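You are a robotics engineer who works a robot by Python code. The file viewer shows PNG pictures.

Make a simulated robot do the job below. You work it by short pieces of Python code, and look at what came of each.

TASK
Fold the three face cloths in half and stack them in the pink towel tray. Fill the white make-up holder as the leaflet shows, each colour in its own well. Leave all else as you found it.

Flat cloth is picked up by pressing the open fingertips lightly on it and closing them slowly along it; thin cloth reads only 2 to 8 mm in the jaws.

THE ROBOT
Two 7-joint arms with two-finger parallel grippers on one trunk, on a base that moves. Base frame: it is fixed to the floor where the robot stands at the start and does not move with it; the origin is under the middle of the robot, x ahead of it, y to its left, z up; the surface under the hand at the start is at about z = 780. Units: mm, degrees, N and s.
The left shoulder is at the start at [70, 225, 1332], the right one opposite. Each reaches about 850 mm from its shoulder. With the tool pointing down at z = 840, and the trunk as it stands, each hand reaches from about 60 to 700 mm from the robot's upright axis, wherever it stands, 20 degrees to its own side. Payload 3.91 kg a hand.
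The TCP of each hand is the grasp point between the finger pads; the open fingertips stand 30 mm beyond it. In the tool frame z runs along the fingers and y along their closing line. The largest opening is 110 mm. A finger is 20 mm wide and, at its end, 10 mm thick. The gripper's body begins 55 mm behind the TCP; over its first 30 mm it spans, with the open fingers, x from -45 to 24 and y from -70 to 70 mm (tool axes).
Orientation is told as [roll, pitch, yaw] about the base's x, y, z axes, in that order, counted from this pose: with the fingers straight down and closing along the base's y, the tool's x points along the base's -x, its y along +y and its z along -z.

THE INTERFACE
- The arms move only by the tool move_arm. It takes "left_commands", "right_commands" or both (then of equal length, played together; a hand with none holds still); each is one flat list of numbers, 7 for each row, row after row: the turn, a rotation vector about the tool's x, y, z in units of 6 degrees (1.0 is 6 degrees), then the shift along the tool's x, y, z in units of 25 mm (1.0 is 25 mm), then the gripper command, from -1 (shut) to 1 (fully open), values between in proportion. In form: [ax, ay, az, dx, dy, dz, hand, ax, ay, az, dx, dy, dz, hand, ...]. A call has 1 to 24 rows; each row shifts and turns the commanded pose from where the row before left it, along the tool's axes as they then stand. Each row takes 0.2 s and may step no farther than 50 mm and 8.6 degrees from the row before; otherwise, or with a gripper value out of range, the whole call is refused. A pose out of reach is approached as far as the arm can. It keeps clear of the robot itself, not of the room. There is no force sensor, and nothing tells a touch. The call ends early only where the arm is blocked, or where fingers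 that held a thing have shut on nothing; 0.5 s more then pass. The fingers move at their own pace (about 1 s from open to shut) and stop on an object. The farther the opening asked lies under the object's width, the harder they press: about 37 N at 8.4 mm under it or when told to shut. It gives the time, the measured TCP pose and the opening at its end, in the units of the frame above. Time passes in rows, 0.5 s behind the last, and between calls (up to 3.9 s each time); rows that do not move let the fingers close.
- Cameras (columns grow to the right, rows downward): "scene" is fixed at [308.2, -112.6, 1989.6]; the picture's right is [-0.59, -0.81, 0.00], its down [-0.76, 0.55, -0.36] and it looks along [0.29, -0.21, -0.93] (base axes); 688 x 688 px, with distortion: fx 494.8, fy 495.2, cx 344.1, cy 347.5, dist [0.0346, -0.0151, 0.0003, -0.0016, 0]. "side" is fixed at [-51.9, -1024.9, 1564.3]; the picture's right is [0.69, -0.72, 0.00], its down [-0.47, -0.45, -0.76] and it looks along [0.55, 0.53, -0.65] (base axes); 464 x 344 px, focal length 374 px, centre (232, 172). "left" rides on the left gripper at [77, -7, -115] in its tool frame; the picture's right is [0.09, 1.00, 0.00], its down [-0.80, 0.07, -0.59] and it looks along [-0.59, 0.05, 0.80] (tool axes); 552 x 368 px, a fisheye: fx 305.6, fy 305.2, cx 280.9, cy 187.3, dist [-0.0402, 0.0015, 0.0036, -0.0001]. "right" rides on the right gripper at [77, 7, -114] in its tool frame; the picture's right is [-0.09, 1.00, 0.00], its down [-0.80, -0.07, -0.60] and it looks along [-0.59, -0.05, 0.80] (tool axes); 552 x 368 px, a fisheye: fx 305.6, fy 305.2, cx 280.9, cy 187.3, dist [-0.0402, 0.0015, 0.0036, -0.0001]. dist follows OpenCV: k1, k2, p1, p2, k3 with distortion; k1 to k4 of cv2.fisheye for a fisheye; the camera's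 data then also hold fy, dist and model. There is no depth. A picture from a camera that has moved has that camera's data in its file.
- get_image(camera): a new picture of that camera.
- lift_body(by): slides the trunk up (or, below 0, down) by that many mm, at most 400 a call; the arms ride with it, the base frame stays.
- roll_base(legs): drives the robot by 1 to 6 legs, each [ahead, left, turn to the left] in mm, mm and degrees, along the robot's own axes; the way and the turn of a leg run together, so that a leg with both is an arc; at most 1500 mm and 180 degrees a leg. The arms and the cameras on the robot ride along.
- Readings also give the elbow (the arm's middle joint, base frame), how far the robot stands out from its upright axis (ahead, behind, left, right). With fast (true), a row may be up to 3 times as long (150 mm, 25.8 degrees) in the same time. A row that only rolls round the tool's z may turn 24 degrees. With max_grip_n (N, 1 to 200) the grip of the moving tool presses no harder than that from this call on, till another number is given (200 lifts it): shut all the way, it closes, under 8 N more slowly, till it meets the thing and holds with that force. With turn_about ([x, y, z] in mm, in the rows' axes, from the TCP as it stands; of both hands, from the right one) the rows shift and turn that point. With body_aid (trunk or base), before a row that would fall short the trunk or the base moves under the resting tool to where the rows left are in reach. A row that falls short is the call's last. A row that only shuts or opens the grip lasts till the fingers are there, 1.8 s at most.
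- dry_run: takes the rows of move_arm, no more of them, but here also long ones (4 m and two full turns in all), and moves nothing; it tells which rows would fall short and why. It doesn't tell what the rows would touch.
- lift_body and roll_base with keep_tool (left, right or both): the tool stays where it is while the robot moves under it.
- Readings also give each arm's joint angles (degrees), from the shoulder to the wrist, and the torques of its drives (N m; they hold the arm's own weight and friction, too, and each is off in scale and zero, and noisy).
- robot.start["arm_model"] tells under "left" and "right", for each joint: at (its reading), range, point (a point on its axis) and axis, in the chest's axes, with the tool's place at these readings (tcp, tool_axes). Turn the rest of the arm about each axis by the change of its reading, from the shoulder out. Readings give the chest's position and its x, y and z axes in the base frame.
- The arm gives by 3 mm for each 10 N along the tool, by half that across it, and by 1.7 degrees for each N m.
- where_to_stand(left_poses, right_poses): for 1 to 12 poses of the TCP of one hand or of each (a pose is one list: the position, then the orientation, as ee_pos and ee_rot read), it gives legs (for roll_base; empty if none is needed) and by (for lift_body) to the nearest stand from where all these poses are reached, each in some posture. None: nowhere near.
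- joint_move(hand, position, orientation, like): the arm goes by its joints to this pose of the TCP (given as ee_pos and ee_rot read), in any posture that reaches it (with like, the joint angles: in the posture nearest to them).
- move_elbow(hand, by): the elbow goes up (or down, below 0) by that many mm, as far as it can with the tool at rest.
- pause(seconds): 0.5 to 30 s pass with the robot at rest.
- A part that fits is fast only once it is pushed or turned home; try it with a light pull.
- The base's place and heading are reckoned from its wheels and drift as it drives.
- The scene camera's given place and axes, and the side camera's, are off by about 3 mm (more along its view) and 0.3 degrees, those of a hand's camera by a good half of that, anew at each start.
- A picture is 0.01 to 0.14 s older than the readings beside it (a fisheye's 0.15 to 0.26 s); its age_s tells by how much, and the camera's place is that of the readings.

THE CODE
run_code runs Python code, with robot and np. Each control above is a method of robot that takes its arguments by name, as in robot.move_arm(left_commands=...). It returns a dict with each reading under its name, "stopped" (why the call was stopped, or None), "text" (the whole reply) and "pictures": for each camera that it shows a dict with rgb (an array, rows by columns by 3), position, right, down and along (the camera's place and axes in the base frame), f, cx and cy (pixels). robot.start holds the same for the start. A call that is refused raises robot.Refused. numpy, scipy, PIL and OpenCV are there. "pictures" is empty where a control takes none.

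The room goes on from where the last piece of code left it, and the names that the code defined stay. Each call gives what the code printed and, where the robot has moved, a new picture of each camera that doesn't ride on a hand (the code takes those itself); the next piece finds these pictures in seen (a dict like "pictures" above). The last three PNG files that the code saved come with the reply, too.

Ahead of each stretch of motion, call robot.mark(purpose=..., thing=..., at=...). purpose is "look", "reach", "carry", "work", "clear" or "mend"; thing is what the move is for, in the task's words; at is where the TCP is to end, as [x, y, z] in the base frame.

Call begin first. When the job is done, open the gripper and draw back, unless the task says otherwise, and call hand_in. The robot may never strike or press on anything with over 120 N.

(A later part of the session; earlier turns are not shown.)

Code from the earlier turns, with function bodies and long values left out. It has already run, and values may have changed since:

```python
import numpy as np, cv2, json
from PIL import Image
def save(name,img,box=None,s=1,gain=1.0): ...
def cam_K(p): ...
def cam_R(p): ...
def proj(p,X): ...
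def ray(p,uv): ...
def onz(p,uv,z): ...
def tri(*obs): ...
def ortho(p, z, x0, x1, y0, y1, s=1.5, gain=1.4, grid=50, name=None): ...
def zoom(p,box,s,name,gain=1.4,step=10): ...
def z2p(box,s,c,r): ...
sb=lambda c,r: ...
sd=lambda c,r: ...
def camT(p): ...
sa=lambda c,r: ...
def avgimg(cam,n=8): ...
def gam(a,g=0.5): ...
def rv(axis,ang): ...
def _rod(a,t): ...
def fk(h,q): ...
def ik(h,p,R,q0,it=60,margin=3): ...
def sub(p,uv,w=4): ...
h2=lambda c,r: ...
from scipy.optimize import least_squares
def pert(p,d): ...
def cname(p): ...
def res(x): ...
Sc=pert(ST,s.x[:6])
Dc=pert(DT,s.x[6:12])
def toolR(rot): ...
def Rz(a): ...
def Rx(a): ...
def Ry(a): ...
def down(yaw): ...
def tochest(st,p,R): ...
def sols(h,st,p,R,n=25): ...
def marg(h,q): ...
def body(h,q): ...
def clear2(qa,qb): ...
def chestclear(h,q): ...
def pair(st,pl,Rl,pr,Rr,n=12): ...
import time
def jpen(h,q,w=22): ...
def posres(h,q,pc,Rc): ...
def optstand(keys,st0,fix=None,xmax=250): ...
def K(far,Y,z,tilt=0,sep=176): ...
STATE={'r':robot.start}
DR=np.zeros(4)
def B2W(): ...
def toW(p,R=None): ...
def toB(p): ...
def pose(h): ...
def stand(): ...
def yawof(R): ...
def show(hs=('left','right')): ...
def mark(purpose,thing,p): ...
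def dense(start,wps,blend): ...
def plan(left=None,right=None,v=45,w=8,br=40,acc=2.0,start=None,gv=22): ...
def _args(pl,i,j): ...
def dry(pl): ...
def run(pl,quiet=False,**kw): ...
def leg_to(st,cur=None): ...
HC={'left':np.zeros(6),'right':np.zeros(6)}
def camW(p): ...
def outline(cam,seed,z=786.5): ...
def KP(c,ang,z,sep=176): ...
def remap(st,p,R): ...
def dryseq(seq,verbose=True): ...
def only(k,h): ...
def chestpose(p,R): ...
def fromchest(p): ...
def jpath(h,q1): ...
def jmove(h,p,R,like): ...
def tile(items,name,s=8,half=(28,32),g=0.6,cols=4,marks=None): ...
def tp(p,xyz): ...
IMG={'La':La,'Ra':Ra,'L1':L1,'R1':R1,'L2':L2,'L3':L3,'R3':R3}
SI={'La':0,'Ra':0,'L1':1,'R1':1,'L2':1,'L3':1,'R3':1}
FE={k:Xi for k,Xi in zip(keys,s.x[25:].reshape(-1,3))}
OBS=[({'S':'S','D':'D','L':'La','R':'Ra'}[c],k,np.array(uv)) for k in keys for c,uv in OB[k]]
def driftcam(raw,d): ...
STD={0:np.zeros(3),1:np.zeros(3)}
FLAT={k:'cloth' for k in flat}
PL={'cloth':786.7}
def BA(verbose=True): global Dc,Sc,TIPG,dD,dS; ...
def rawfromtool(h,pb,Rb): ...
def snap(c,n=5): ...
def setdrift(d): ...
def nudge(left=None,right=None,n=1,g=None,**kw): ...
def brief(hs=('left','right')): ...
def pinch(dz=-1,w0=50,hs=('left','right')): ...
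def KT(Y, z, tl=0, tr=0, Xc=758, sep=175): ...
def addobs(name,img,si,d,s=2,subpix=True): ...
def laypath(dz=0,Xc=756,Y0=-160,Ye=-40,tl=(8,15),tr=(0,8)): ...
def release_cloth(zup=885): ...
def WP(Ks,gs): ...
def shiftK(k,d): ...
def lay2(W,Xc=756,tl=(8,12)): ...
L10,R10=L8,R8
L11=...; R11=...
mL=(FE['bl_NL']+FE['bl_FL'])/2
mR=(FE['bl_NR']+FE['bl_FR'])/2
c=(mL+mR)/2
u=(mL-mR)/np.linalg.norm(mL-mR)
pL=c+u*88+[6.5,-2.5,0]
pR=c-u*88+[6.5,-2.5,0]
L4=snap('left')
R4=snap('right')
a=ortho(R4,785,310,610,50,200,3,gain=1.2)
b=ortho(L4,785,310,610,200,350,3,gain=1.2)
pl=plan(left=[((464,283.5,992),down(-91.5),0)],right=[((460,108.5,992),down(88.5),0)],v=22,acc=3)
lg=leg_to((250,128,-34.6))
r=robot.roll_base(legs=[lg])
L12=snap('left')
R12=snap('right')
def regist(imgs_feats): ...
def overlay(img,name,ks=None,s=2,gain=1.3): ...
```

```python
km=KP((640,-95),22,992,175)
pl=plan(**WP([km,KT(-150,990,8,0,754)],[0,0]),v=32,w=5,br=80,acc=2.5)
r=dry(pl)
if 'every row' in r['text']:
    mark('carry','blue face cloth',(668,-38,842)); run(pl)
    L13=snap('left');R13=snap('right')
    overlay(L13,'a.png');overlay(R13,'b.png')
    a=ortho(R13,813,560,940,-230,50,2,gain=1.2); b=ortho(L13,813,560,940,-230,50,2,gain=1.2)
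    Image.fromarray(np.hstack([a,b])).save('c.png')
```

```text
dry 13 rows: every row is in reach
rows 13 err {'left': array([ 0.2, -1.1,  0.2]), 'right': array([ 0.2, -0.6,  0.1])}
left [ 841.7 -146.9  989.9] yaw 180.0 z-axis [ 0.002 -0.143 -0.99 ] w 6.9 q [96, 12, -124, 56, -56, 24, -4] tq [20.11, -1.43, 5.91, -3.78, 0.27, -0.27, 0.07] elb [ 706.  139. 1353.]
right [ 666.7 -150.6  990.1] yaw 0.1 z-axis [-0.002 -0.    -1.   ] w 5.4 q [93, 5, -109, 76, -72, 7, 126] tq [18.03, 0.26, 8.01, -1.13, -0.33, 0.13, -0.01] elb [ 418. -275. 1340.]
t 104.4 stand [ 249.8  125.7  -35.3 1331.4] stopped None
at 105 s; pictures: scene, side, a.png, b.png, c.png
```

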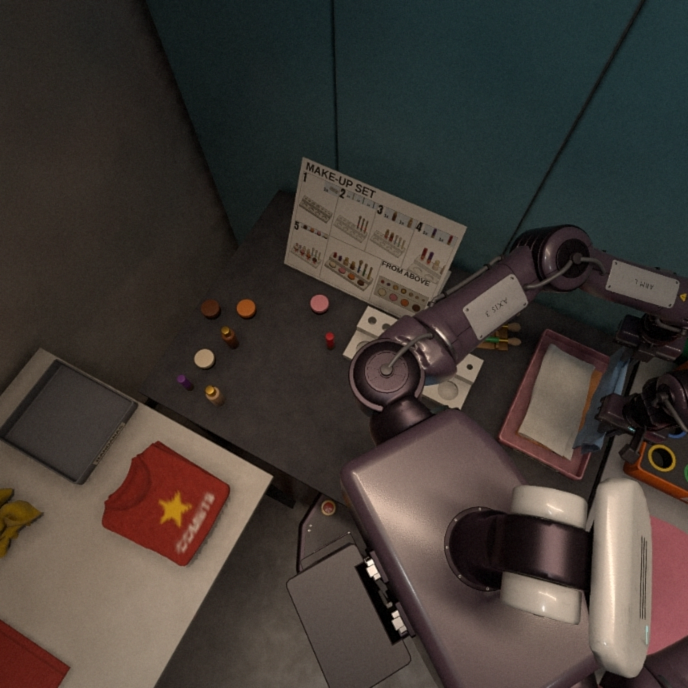

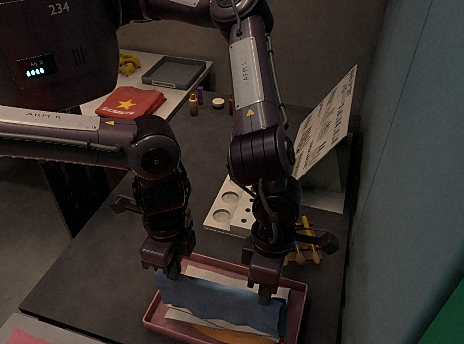

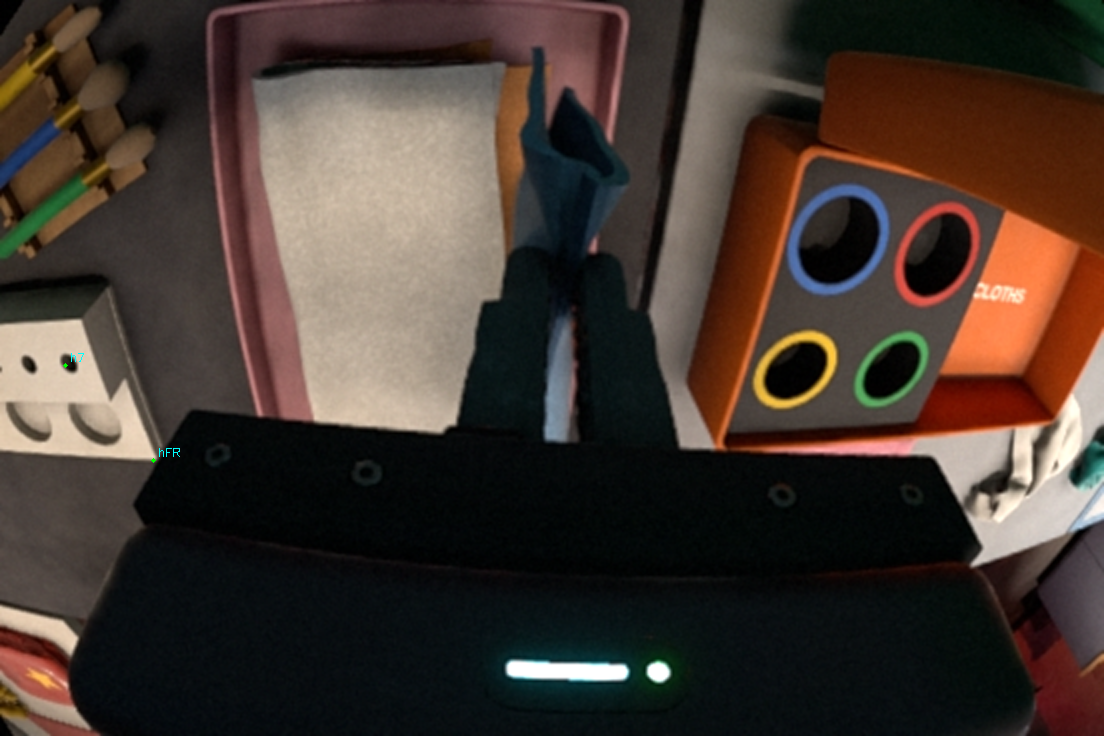

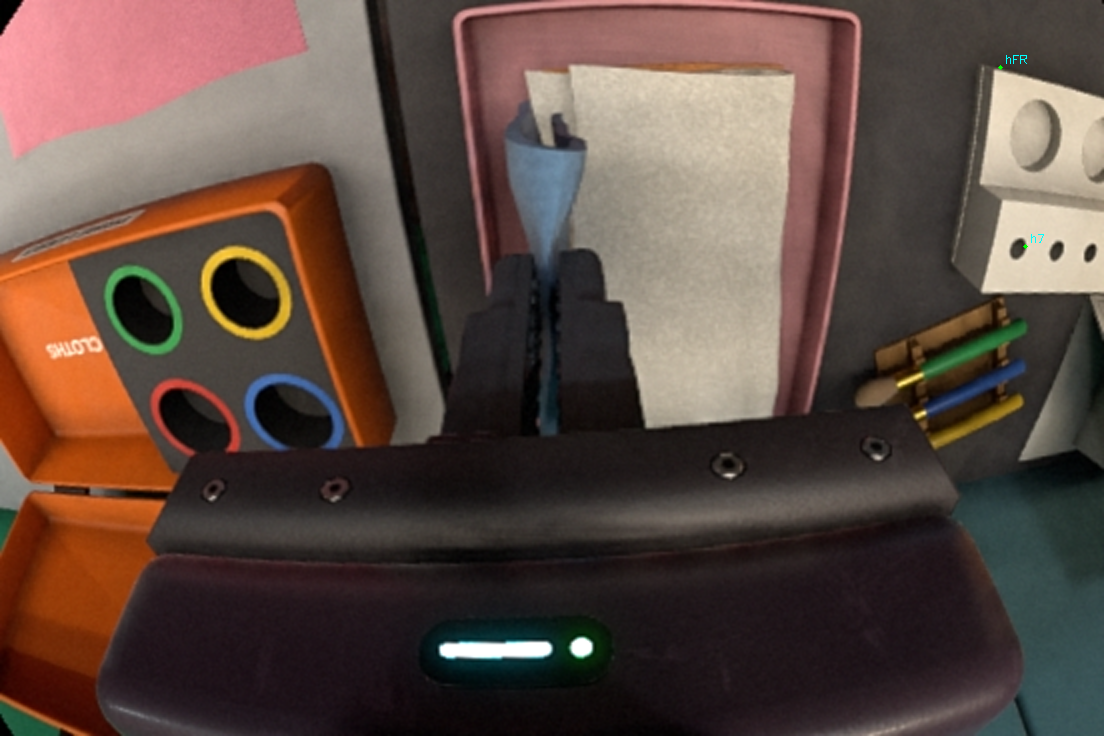

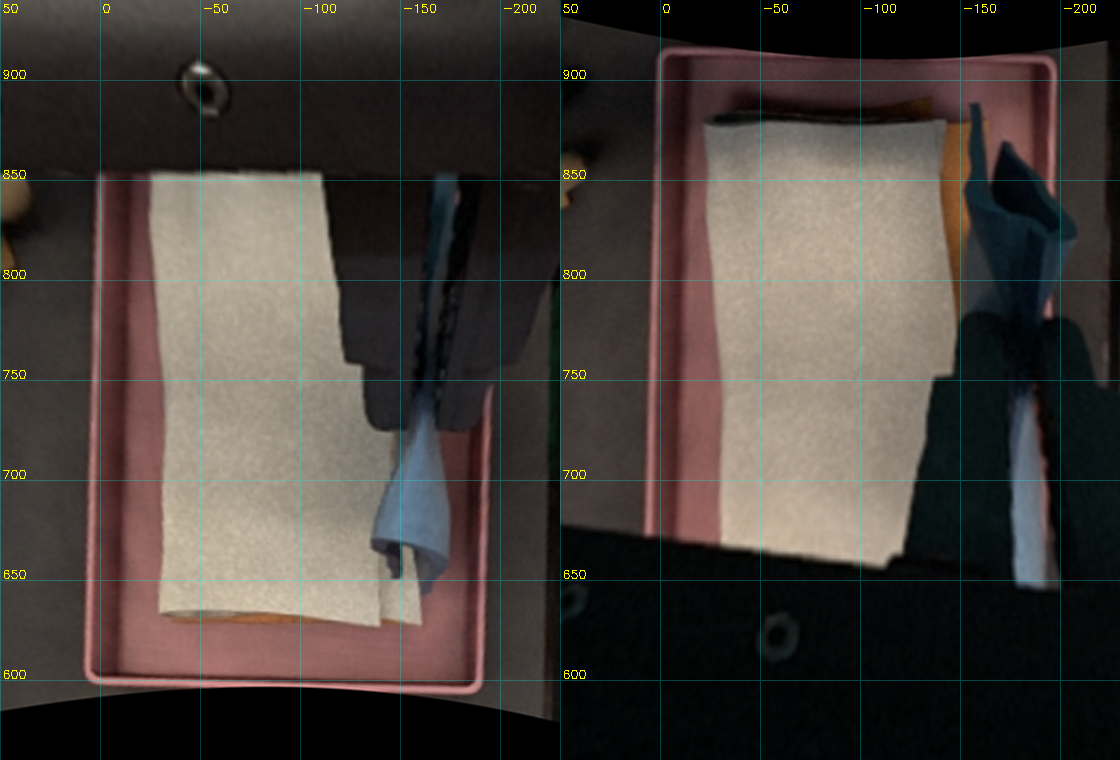

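```python
d=regist([(L13,{'h7':h2(68,363),'hFR':h2(156,459)}),(R13,{'h7':h2(1018,248),'hFR':h2(994,68)})]); STD[4]=d; setdrift(d); show()
lp=lay2([(-153,948,-159,963,0),(-150,928,-156,944,0),(-121,913,-123,926,.25),(-86,888,-84,895,.55),(-57,863,-52,866,.85),(-42,842,-36,842,1)],Xc=754.5)
pl=plan(**lp,v=[15,13,13,13,13,10],br=20,acc=2.5)
r=dry(pl)
if 'every row' in r['text']:
    mark('carry','blue face cloth',lp['right'][-1][0]); run(pl)
    L7=snap('left');R7=snap('right')
    save('a.png',L7['rgb'],None,2,1.5);save('b.png',R7['rgb'],None,2,1.5); save('c.png',snap('side')['rgb'],(120,200,320,344),6,1.4)
```

```text
drift [ 0.23 -3.98  1.02] res [ 0.5 -0.3  0.6 -0.1  0.6  0.2  0.5 -0.1]
left [ 841.9 -141.4  989.9] yaw -179.7 z-axis [ 0.003 -0.143 -0.99 ] w 6.9 q [96, 12, -124, 56, -56, 24, -4] tq [20.11, -1.43, 5.91, -3.78, 0.27, -0.27, 0.07] elb [ 704.  143. 1353.]
right [ 666.9 -146.2  990.1] yaw 0.4 z-axis [-0.002 -0.    -1.   ] w 5.4 q [93, 5, -109, 76, -72, 7, 126] tq [18.03, 0.26, 8.01, -1.13, -0.33, 0.13, -0.01] elb [ 419. -272. 1340.]
t 104.4 stand [ 248.3  127.5  -35.  1331.4] stopped None
dry 20 rows: every row is in reach
rows 20 err {'left': array([-0.5,  1.1,  0.3]), 'right': array([ 0.6,  0.3, -0.1])}
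left [841.5 -34.6 841.6] yaw -179.9 z-axis [-0.003 -0.208 -0.978] w 6.9 q [80, 28, -124, 64, -40, 11, -12] tq [17.47, -0.43, 6.14, -1.87, 0.45, -0.15, 0.06] elb [ 726.  225. 1276.]
right [667.6 -35.7 841.9] yaw 0.0 z-axis [-0.002 -0.002 -1.   ] w 5.4 q [74, -15, -118, 55, -62, 0, 128] tq [14.8, -3.48, 6.09, -0.31, -0.04, 0.3, -0.06] elb [ 453. -173. 1244.]
t 109.5 stand [ 248.3  127.5  -35.  1331.9] stopped None
at 110 s; pictures: scene, side, a.png, b.png, c.png
```

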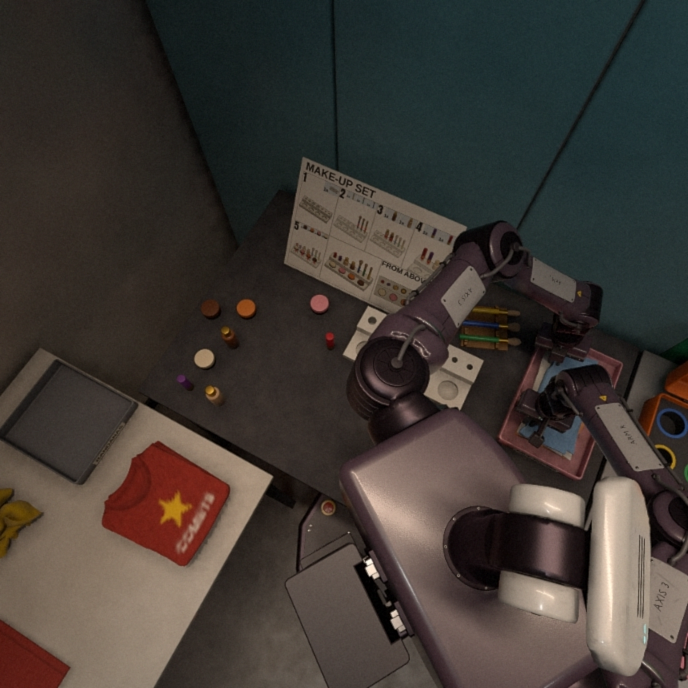

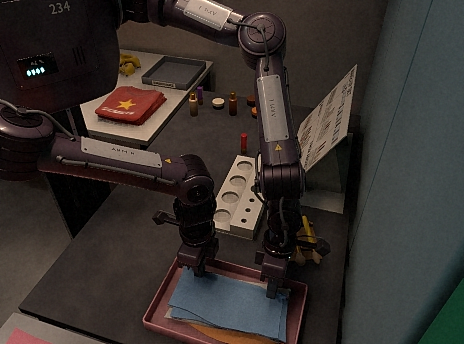

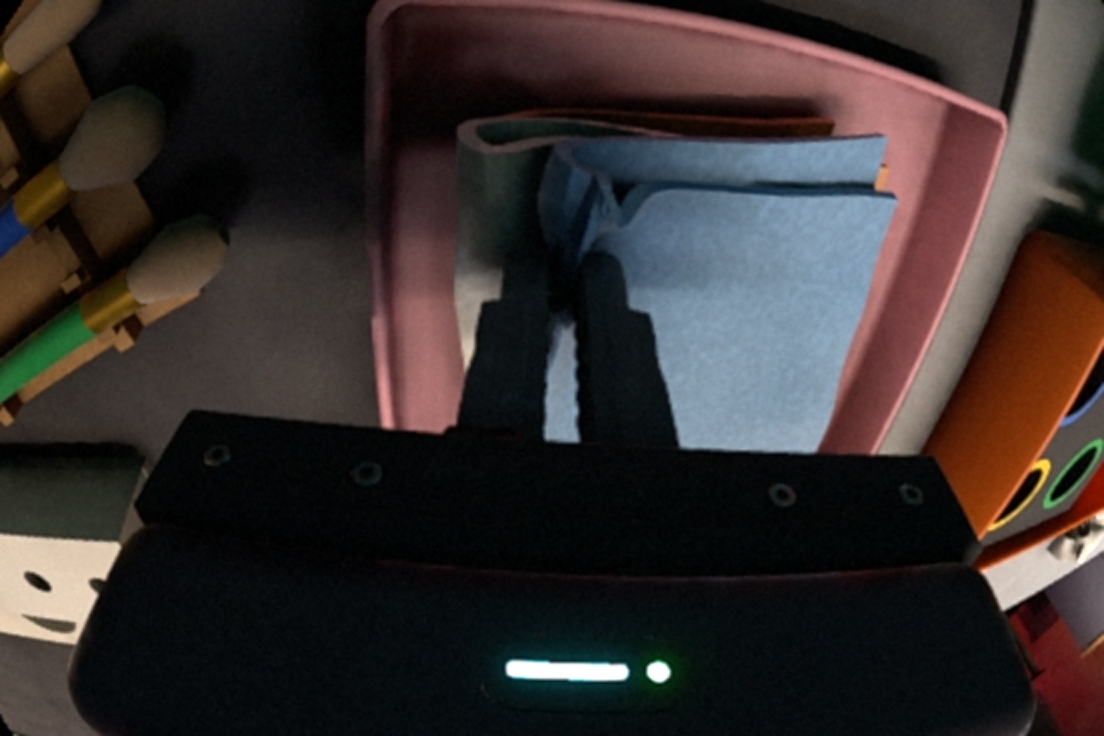

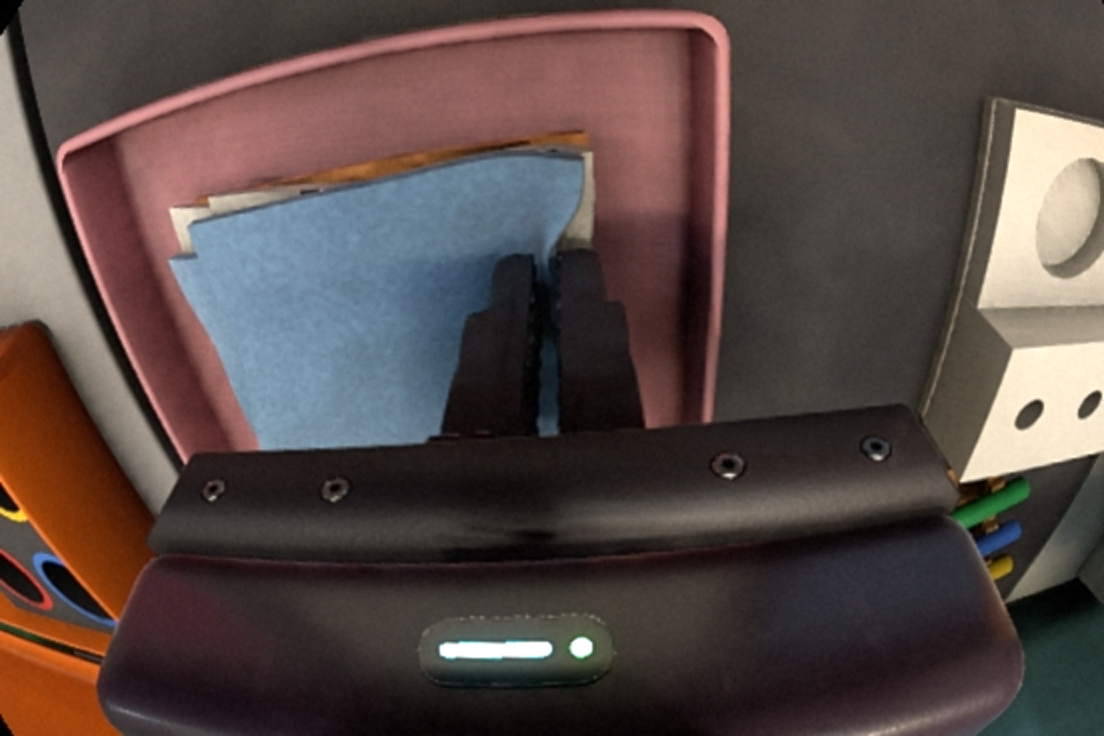

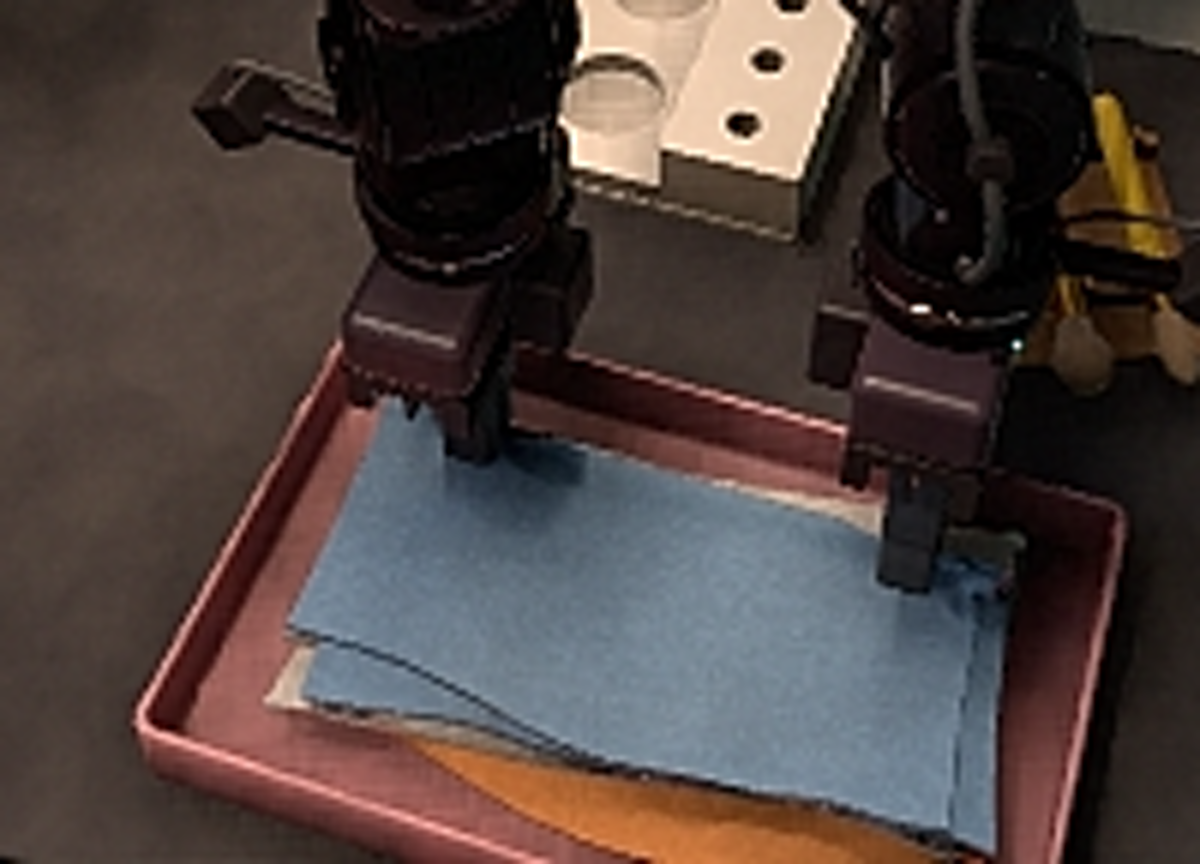

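```python
pl_,pr_=pose('left'),pose('right')
mark('clear','blue face cloth',[pr_[0][0],pr_[0][1],900])
pl=plan(left=[(pl_[0]+[0,9,1],pl_[1],0),(pl_[0]+[0,9,1],pl_[1],26),(pl_[0]+[0,16,25],pl_[1],26),((838,-16,900),pl_[1],26)],
        right=[(pr_[0],pr_[1],0),(*pr_,26),(pr_[0]+[0,2,25],pr_[1],26),((664,-36,900),pr_[1],26)],v=[6,10,12,25],gv=9,br=[0,0,10])
r=dry(pl)
if 'every row' in r['text']:
    run(pl)
    L8=snap('left');R8=snap('right')
    save('a.png',L8['rgb'],None,2,1.5);save('b.png',R8['rgb'],None,2,1.5); save('c.png',snap('side')['rgb'],(120,200,320,344),6,1.4)
```

```text
dry 10 rows: every row is in reach
rows 10 err {'left': array([0.9, 0.3, 0.4]), 'right': array([-0.7, -0.1,  0.4])}
left [838.9 -15.7 900.4] yaw -179.9 z-axis [-0.005 -0.208 -0.978] w 25.8 q [88, 36, -122, 76, -45, 9, -11] tq [16.71, -2.17, 7.31, -1.16, 0.41, 0.05, 0.11] elb [ 735.  265. 1313.]
right [663.3 -36.1 900.4] yaw 0.0 z-axis [ 0.003  0.003 -1.   ] w 26.4 q [81, -10, -113, 67, -67, 0, 134] tq [15.75, -1.46, 7.18, -0.53, 0.07, -0.1, -0.06] elb [ 452. -202. 1279.]
t 121.7 stand [ 248.3  127.5  -35.  1330.5] stopped None
at 122 s; pictures: scene, side, a.png, b.png, c.png
```

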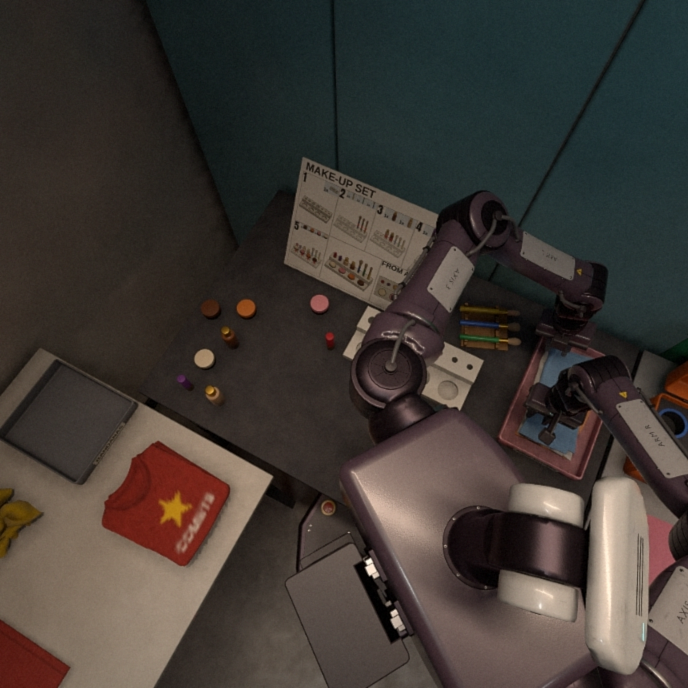

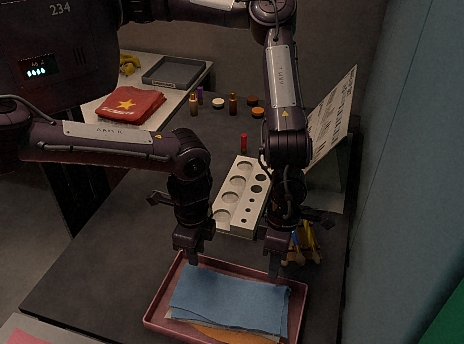

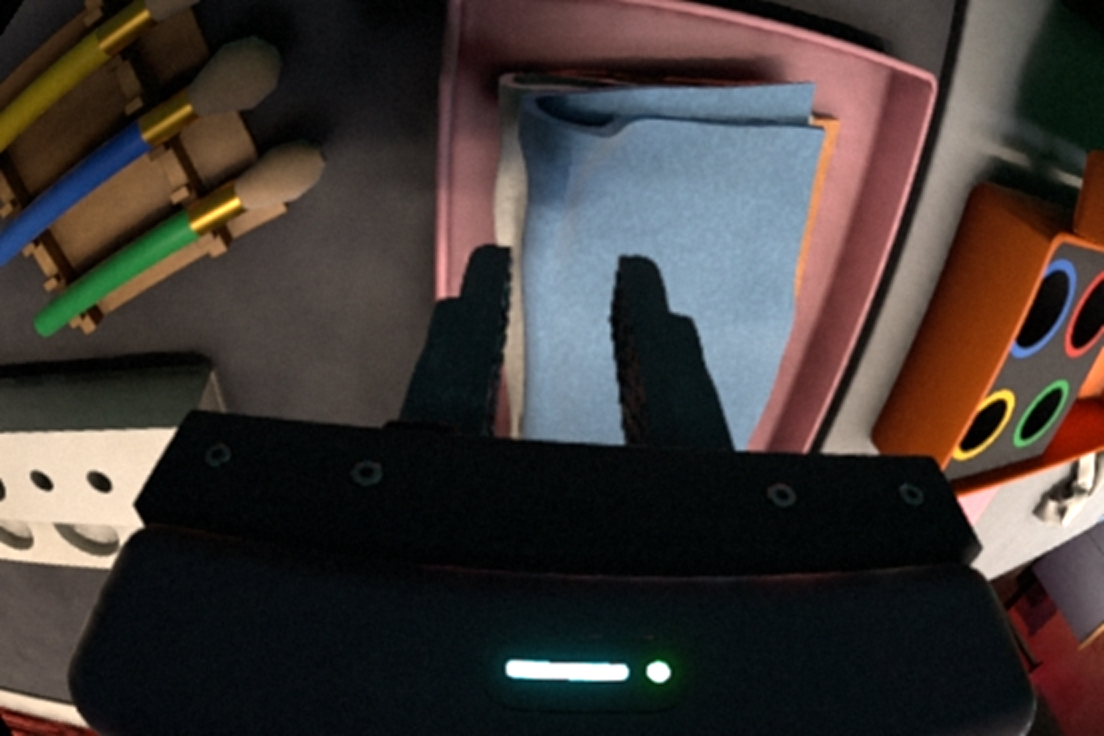

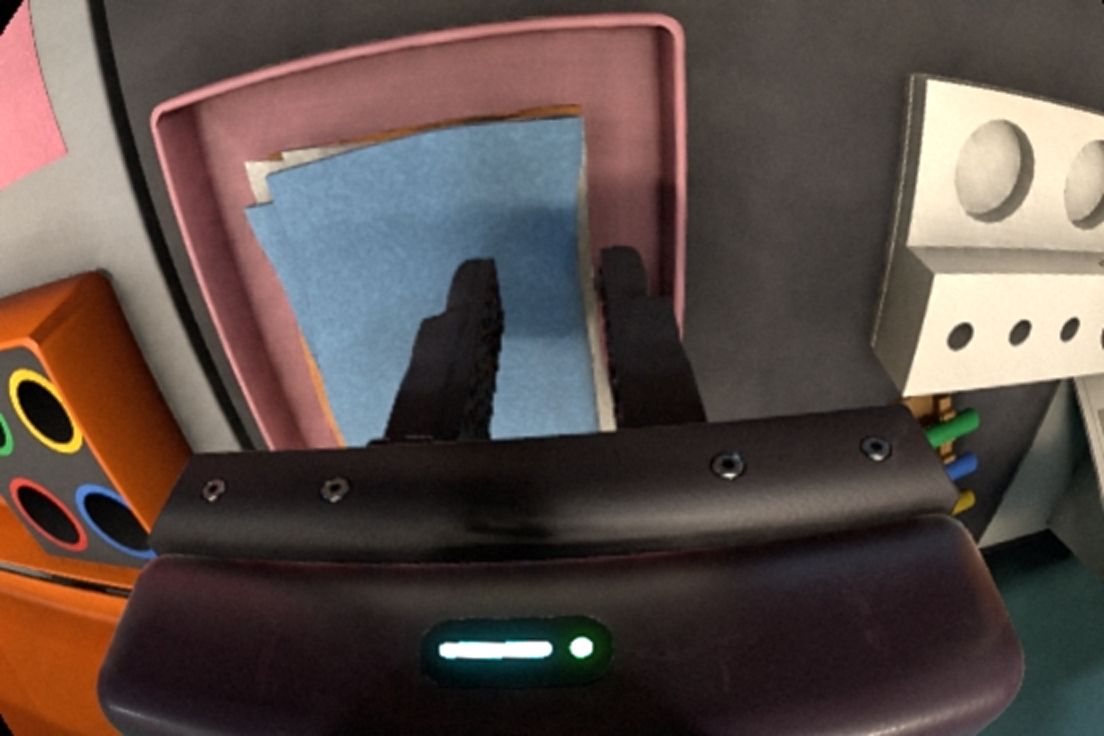

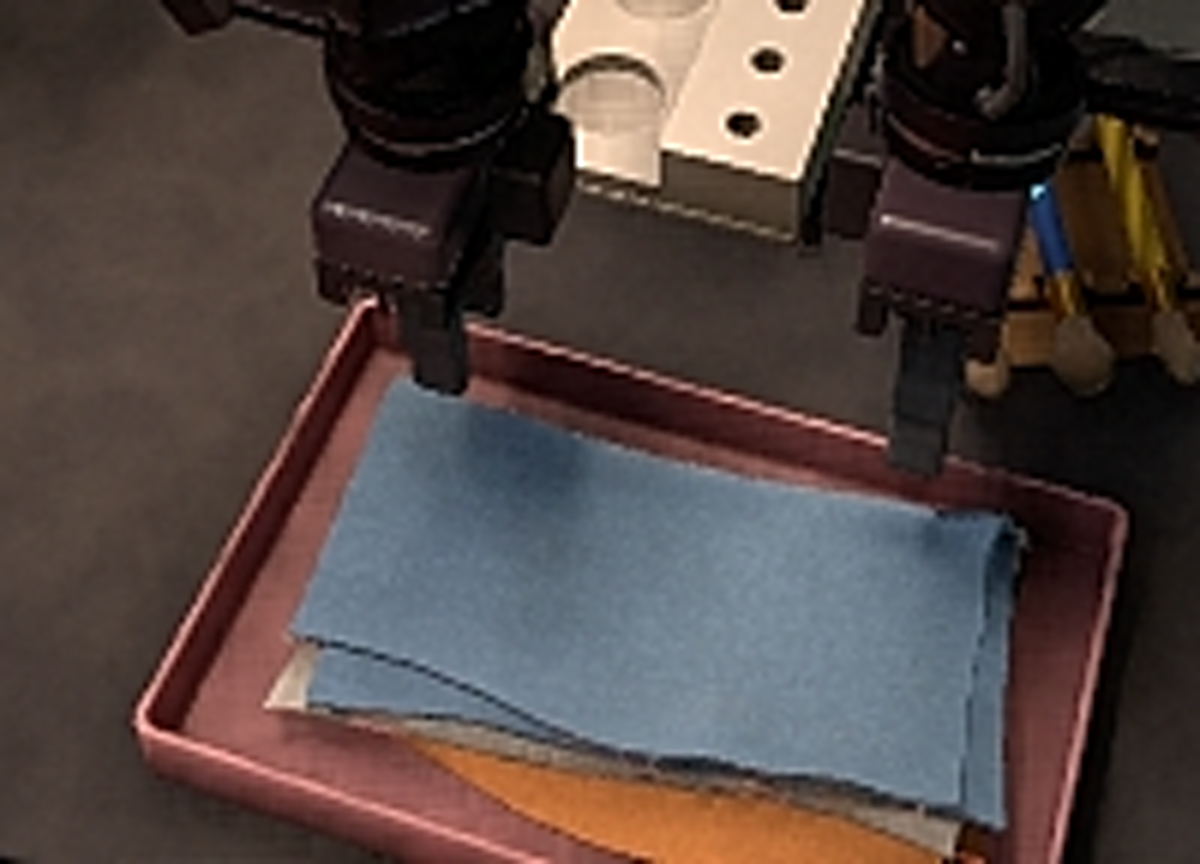

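```python
L14,R14=L8,R8
for p in (L13,R13):
    p.update({k:v for k,v in pert(driftcam(p['raw'],STD[4]),HC[p['hand']]).items() if k in('position','right','down','along')})
ZT=825.2; ZF=799.3
ims_=[IMG['L1'],IMG['R6'],IMG['L6'],IMG['R11'],R14,Sc]
Image.fromarray(np.vstack([np.hstack([ortho(p,ZT,690,765,100,450,2.2,gain=1.2,grid=25) for p in ims_[i:i+2]]) for i in (0,2,4)])).save('a.png')
Image.fromarray(np.vstack([np.hstack([ortho(p,ZF,610,700,100,450,2.2,gain=1.2,grid=25) for p in pr]) for pr in ([IMG['L1'],IMG['R6']],[IMG['L6'],IMG['L11']],[R14,Sc])])).save('b.png')
Image.fromarray(np.vstack([np.hstack([ortho(p,808,780,950,20,230,3,gain=1.6,grid=25) for p in pr]) for pr in ([L14,Sc],[R13,Dc])])).save('c.png')
```

```text
at 122 s; pictures: a.png, b.png, c.png
```

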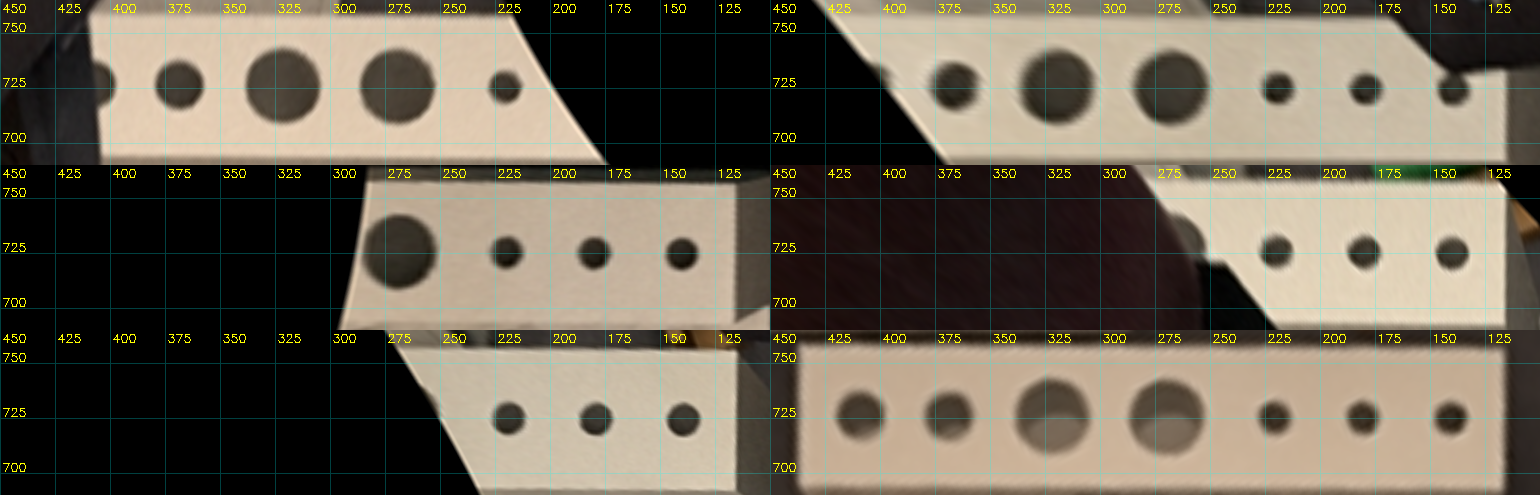

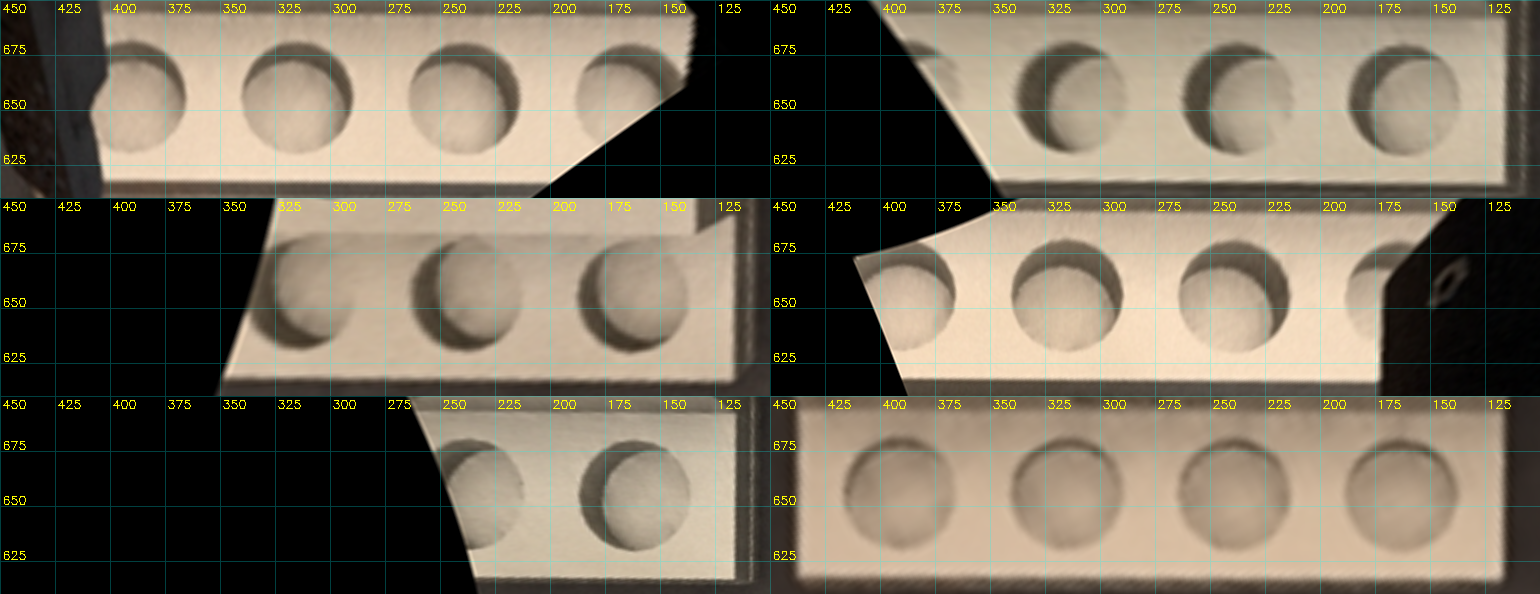

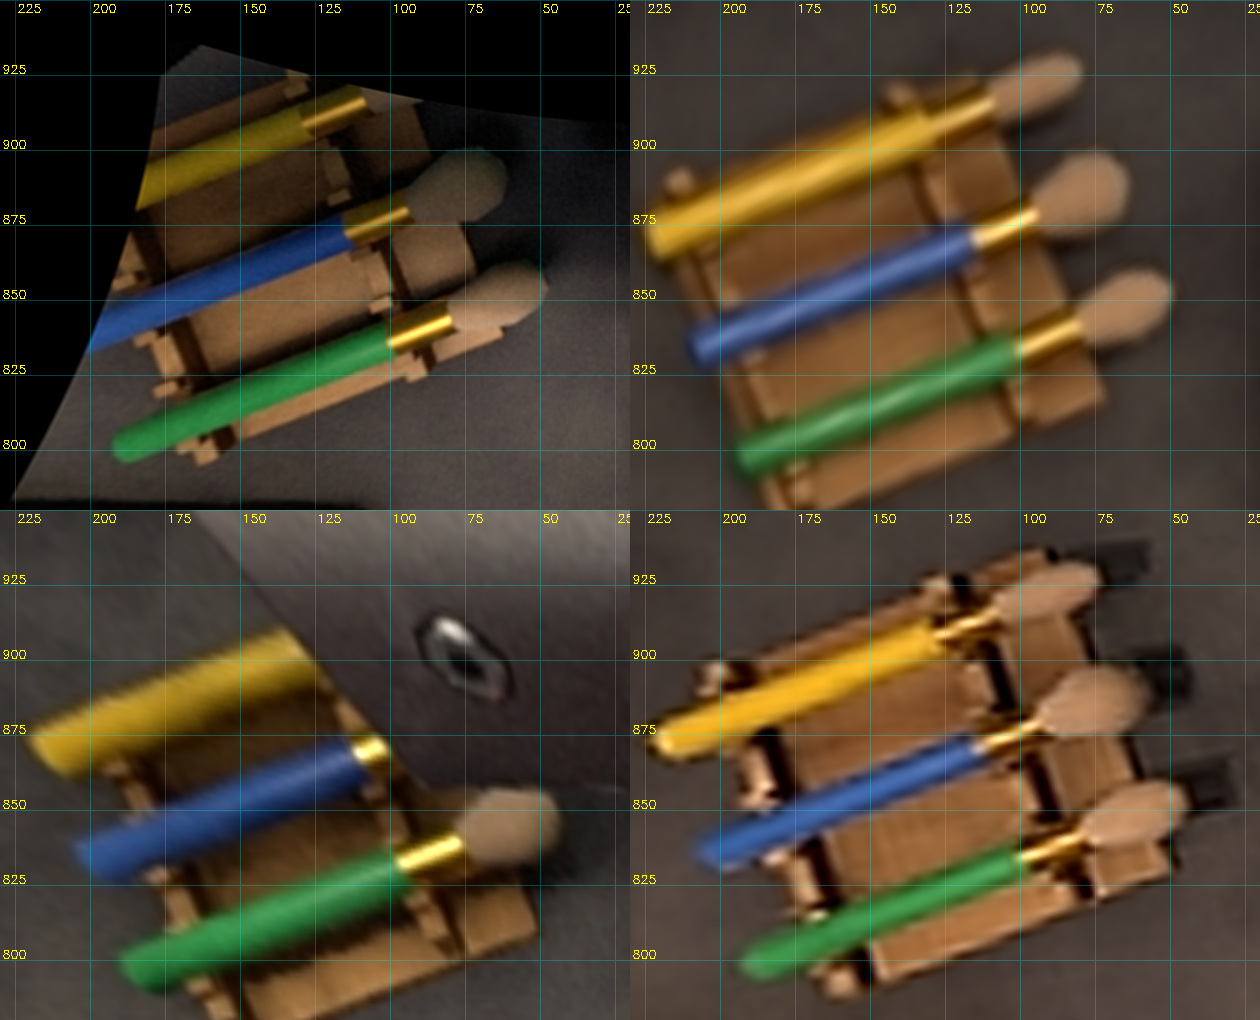

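```python
from scipy.ndimage import map_coordinates, gaussian_filter1d
def samp(img,X):
    uv=proj(img,X.reshape(-1,3)); rgb=img['rgb']
    out=np.stack([map_coordinates(rgb[...,c].astype(float),[uv[:,1],uv[:,0]],order=1,cval=np.nan) for c in range(3)],-1)
    return out.reshape(X.shape[:-1]+(3,))
def circfit(img,c,r,z,sr=4,sign=1,fixr=False,wts=(1,1,1),thr=0.35,arc=None,dbg=False):
    c=np.array(c[:2],float); an=np.linspace(0,2*np.pi,72,endpoint=False) if arc is None else np.radians(np.linspace(*arc,60)); U=np.c_[np.cos(an),np.sin(an)]
    for it in range(3):
        rr=np.arange(r-sr,r+sr,0.1); X=np.concatenate([c+U[:,None,:]*rr[None,:,None],np.full((len(an),len(rr),1),z)],-1)
        g=samp(img,X)@np.array(wts,float)/np.abs(wts).sum(); ok=~np.isnan(g).any(1)
        dg=sign*gaussian_filter1d(np.nan_to_num(g),4,axis=1,order=1); k=dg.argmax(1); st=dg.max(1)
        ok&=(k>3)&(k<len(rr)-4)
        if ok.sum()<15: return None
        ok&=st>thr*np.percentile(st[ok],80)
        Pp=c+U*rr[k][:,None]
        s_=least_squares(lambda x:np.linalg.norm(Pp[ok]-x[:2],axis=1)-(r if fixr else x[2]),[*c,r],loss='cauchy',f_scale=0.3)
        c=s_.x[:2]; r=r if fixr else s_.x[2]; sr=max(2.0,sr*0.7)
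    return c,r,int((np.abs(s_.fun)<0.5).sum())
WELL={'h7':(725,140,7.5),'h6':(725,180,7.5),'h5':(725.5,220,7.5),'h4':(726,270,17),'h3':(726,322,17),'h2':(726.3,369,11),'h1':(726.5,409,11),
'p4':(655,163,25),'p3':(655,239,25),'p2':(655.5,315,25),'p1':(655.5,391,25)}
IMG.update({'L13':L13,'R13':R13,'L14':L14,'R14':R14,'L10':L10,'R10':R10}); SI.update({'L13':4,'R13':4,'L14':4,'R14':4,'L10':2,'R10':2})
OBS[:]=[o for o in OBS if o[1] not in('h1','h7','hFR','hFL')]
PL['top']=ZT;PL['low']=ZF
def wellobs(nm,img,ks=None,add=True,minn=40):
    out={}
    for k in (ks or WELL):
        x,y,r=WELL[k]; z=PL['top'] if k[0]=='h' else PL['low']
        if k in FE: x,y=FE[k][:2]
        if (np.array([x,y,z])-img['position'])@img['along']<=0: continue
        f=circfit(img,(x,y),r,z,sr=4 if r>10 else 3.5)
        if f and f[2]>=minn and abs(f[1]-r)<0.9:
            uv=proj(img,[*f[0],z])[0]; out[k]=(f[0].round(1).tolist(),round(f[1],1),f[2])
            if add: OBS.append((nm,k,uv)); FE.setdefault(k,np.array([x,y,z],float)); FLAT[k]='top' if k[0]=='h' else 'low'
    print(nm,out); return out
for nm,img in [('S',Sc),('D',Dc)]+[(k,IMG[k]) for k in('L1','R1','L6','R6','L10','R10','L11','R11','L13','R13','L14','R14','R3')]: wellobs(nm,img)
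```

```text
S {'h7': ([725.1, 140.6], np.float64(7.1), 51), 'h6': ([725.3, 180.7], np.float64(7.1), 54), 'h5': ([725.4, 220.8], np.float64(7.1), 59), 'h4': ([725.4, 270.0], np.float64(17.0), 58), 'h3': ([726.0, 321.8], np.float64(16.9), 59), 'h2': ([725.7, 368.9], np.float64(10.7), 50), 'h1': ([726.1, 409.2], np.float64(10.6), 59), 'p4': ([654.9, 163.3], np.float64(25.6), 48), 'p3': ([655.4, 239.2], np.float64(25.5), 60), 'p2': ([655.6, 315.2], np.float64(25.6), 51), 'p1': ([656.0, 391.2], np.float64(25.5), 53)}
D {'h7': ([724.0, 139.9], np.float64(7.2), 51), 'h6': ([724.0, 180.1], np.float64(7.2), 41), 'h5': ([724.4, 219.3], np.float64(7.0), 47), 'h4': ([724.8, 268.8], np.float64(16.8), 49), 'h3': ([724.5, 320.7], np.float64(16.7), 42), 'h2': ([724.9, 367.9], np.float64(10.6), 45)}
L1 {'h5': ([725.6, 220.6], np.float64(7.3), 69), 'h4': ([725.8, 269.6], np.float64(16.9), 63), 'h3': ([726.1, 321.7], np.float64(16.9), 67), 'h2': ([726.4, 368.6], np.float64(10.9), 67), 'p3': ([655.2, 239.3], np.float64(25.3), 53), 'p2': ([655.6, 315.1], np.float64(25.3), 58)}
R1 {'p4': ([654.4, 162.6], np.float64(25.2), 41)}
L6 {'h7': ([724.7, 140.3], np.float64(7.3), 72), 'h6': ([725.1, 180.0], np.float64(7.1), 70), 'h5': ([725.4, 220.0], np.float64(7.1), 65), 'h4': ([725.8, 268.8], np.float64(16.8), 60), 'p4': ([655.3, 162.3], np.float64(25.3), 46), 'p3': ([655.9, 238.0], np.float64(25.2), 44)}
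R6 {'h7': ([724.1, 139.4], np.float64(7.1), 45), 'h6': ([724.4, 179.3], np.float64(7.0), 62), 'h5': ([725.0, 219.3], np.float64(7.1), 51), 'h4': ([725.2, 267.9], np.float64(16.7), 51), 'h3': ([725.5, 319.5], np.float64(16.8), 42), 'p4': ([654.5, 161.6], np.float64(25.3), 46)}
L10 {'h6': ([725.4, 179.7], np.float64(7.1), 67), 'h5': ([725.9, 219.7], np.float64(7.0), 63)}
R10 {'h7': ([724.4, 139.0], np.float64(7.3), 70), 'h6': ([724.7, 178.7], np.float64(7.4), 68), 'h5': ([724.9, 218.4], np.float64(7.3), 64), 'p4': ([654.9, 161.2], np.float64(25.1), 58)}
L11 {'h6': ([725.5, 180.4], np.float64(7.2), 54), 'h5': ([725.9, 220.2], np.float64(7.2), 60), 'p3': ([655.2, 239.3], np.float64(25.3), 53), 'p2': ([655.7, 315.2], np.float64(25.4), 58)}
R11 {'h7': ([724.9, 140.0], np.float64(7.3), 57), 'h6': ([725.4, 180.1], np.float64(7.2), 58), 'h5': ([725.6, 219.6], np.float64(7.3), 50), 'p4': ([654.9, 162.1], np.float64(25.3), 50)}
L13 {'h7': ([724.7, 140.5], np.float64(7.0), 63), 'h6': ([724.9, 180.6], np.float64(6.8), 65)}
R13 {'h7': ([724.8, 138.3], np.float64(7.3), 66), 'h6': ([725.2, 178.2], np.float64(7.2), 68), 'h5': ([725.5, 217.7], np.float64(7.2), 66), 'p4': ([655.5, 160.6], np.float64(25.1), 46)}
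L14 {'h6': ([724.8, 180.4], np.float64(7.1), 69), 'h5': ([725.1, 220.4], np.float64(7.1), 60)}
R14 {'h7': ([724.3, 139.5], np.float64(7.4), 71), 'h6': ([724.5, 179.3], np.float64(7.3), 66), 'h5': ([725.0, 218.9], np.float64(7.3), 61), 'p4': ([654.8, 161.6], np.float64(25.2), 55)}
R3 {'p2': ([654.8, 315.0], np.float64(25.3), 40), 'p1': ([655.4, 390.6], np.float64(25.3), 54)}
at 122 s; pictures: none, as the robot has not moved
```

```python
OBS[:]=[o for o in OBS if not(o[0]=='D' and o[1]=='wh_FL')]
t0=time.time(); BA(); print(time.time()-t0); setdrift(STD[4])
for k in WELL: print(k,FE[k].round(1))
def hsvmask(rgb,col):
    r,g,b=rgb[...,0],rgb[...,1],rgb[...,2]; s=r+g+b+1e-6
    return {'green':(g-r)/s,'blue':(b-r)/s,'yellow':(g-b)/s}[col]
BR={'green':((799,193),(835,100)),'blue':((835,207),(871,114)),'yellow':((872,222),(908,129))}
def axis_edges(img,col,e,f,z,ts=np.arange(22,80,4.)):
    e=np.array(e,float);f=np.array(f,float); a=(f-e)/np.linalg.norm(f-e); n=np.array([-a[1],a[0]]); ss=np.arange(-15,15,0.1); out=[]
    for t in ts:
        X=np.c_[e+a*t+ss[:,None]*n,np.full(len(ss),z)]; c=samp(img,X)
        if np.isnan(c).any(): continue
        m=gaussian_filter1d(hsvmask(c,col),3); pk=m[100:200].argmax()+100; lo=np.percentile(m,15); hi=m[pk]
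        if hi-lo<0.12: continue
        th=(hi+lo)/2; i=pk
        while i>0 and m[i]>th: i-=1
        j=pk
        while j<len(ss)-1 and m[j]>th: j+=1
        if i==0 or j==len(ss)-1: continue
        out.append((X[i],X[j]))
    return out
def fitbrush(col,imgs,z0=806,ts=np.arange(22,80,4.)):
    e,f=BR[col][:2]; E=[]
    for img in imgs:
        for a_,b_ in axis_edges(img,col,e[:2],f[:2],z0,ts):
            for X,sg in((a_,-1),(b_,1)): d=X-img['position']; E.append((img['position'],d/np.linalg.norm(d),sg,np.linalg.norm(d)))
    e=np.array(e[:2],float);f=np.array(f[:2],float); a=(f-e)/np.linalg.norm(f-e); n=np.array([-a[1],a[0]])
    def fn(x):
        p0=np.r_[e+n*x[0],x[2]];p1=np.r_[f+n*x[1],x[2]]; u=(p1-p0)/np.linalg.norm(p1-p0); r=[]
        for o,d,sg,L_ in E:
            w=np.cross(u,d); w/=np.linalg.norm(w); w*=np.sign(w[:2]@n); r.append((((o-p0)@w)-sg*x[3])/(0.2+L_/1000))
        return np.array(r)
    s_=least_squares(fn,[0,0,z0,6],loss='cauchy'); x=s_.x
    print(col,len(E),'end',(e+n*x[0]).round(1),'ferrule',(f+n*x[1]).round(1),'z',x[2].round(1),'r',x[3].round(2),'rms',np.median(np.abs(s_.fun)).round(2)); return np.r_[e+n*x[0],x[2]],np.r_[f+n*x[1],x[2]],x[3]
BRF={}
for col in BR: BRF[col]=fitbrush(col,[Sc,Dc,IMG['L14'],IMG['L10'],IMG['R13'],IMG['L13']])
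Image.fromarray(np.vstack([np.hstack([ortho(p,BRF['green'][0][2],780,950,20,230,3,gain=1.6,grid=25) for p in pr]) for pr in ([L14,Sc],[R13,Dc])])).save('c.png')
```

```text
cost 27.21381792847012 S [-0.31  1.5   8.36 -0.16 -0.28  0.2 ] D [-0.13  1.56 -1.28 -0.13  0.07  0.03]
HC {'left': array([ 0.43, -0.12,  4.5 , -0.04,  0.09,  0.08]), 'right': array([ 2.98,  0.07, -0.27, -0.14,  0.1 ,  0.44])} tip [ 9.46 29.75  0.65]
drift {0: array([0., 0., 0.]), 1: array([-1.9 , -0.79,  0.14]), 2: array([-0.45, -3.25,  0.98]), 3: array([ 0.71, -4.32,  0.67]), 4: array([-0.45, -2.95,  0.95])}
planes {'cloth': (np.float64(784.67), np.float64(0.93)), 'low': (np.float64(798.53), np.float64(0.98)), 'top': (np.float64(824.84), np.float64(0.91))}
  big S leafTR [ 0.  -2.2]
4.1364312171936035
h7 [724.4 140.2 824.8]
h6 [724.7 180.1 824.9]
h5 [725.1 220.  824.8]
h4 [725.4 269.1 824.8]
h3 [725.7 321.1 824.8]
h2 [725.9 368.1 824.9]
h1 [726.2 408.7 824.8]
p4 [654.8 162.6 798.6]
p3 [655.3 238.7 798.5]
p2 [655.7 314.8 798.5]
p1 [656.2 390.8 798.5]
green 180 end [798.3 192.7] ferrule [835.6 100.2] z 801.7 r 6.18 rms 0.49
blue 156 end [835.9 207.3] ferrule [872.5 114.6] z 802.5 r 6.37 rms 0.39
yellow 74 end [874.3 222.9] ferrule [910.1 129.8] z 798.1 r 7.86 rms 0.79
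at 122 s; pictures: c.png
```

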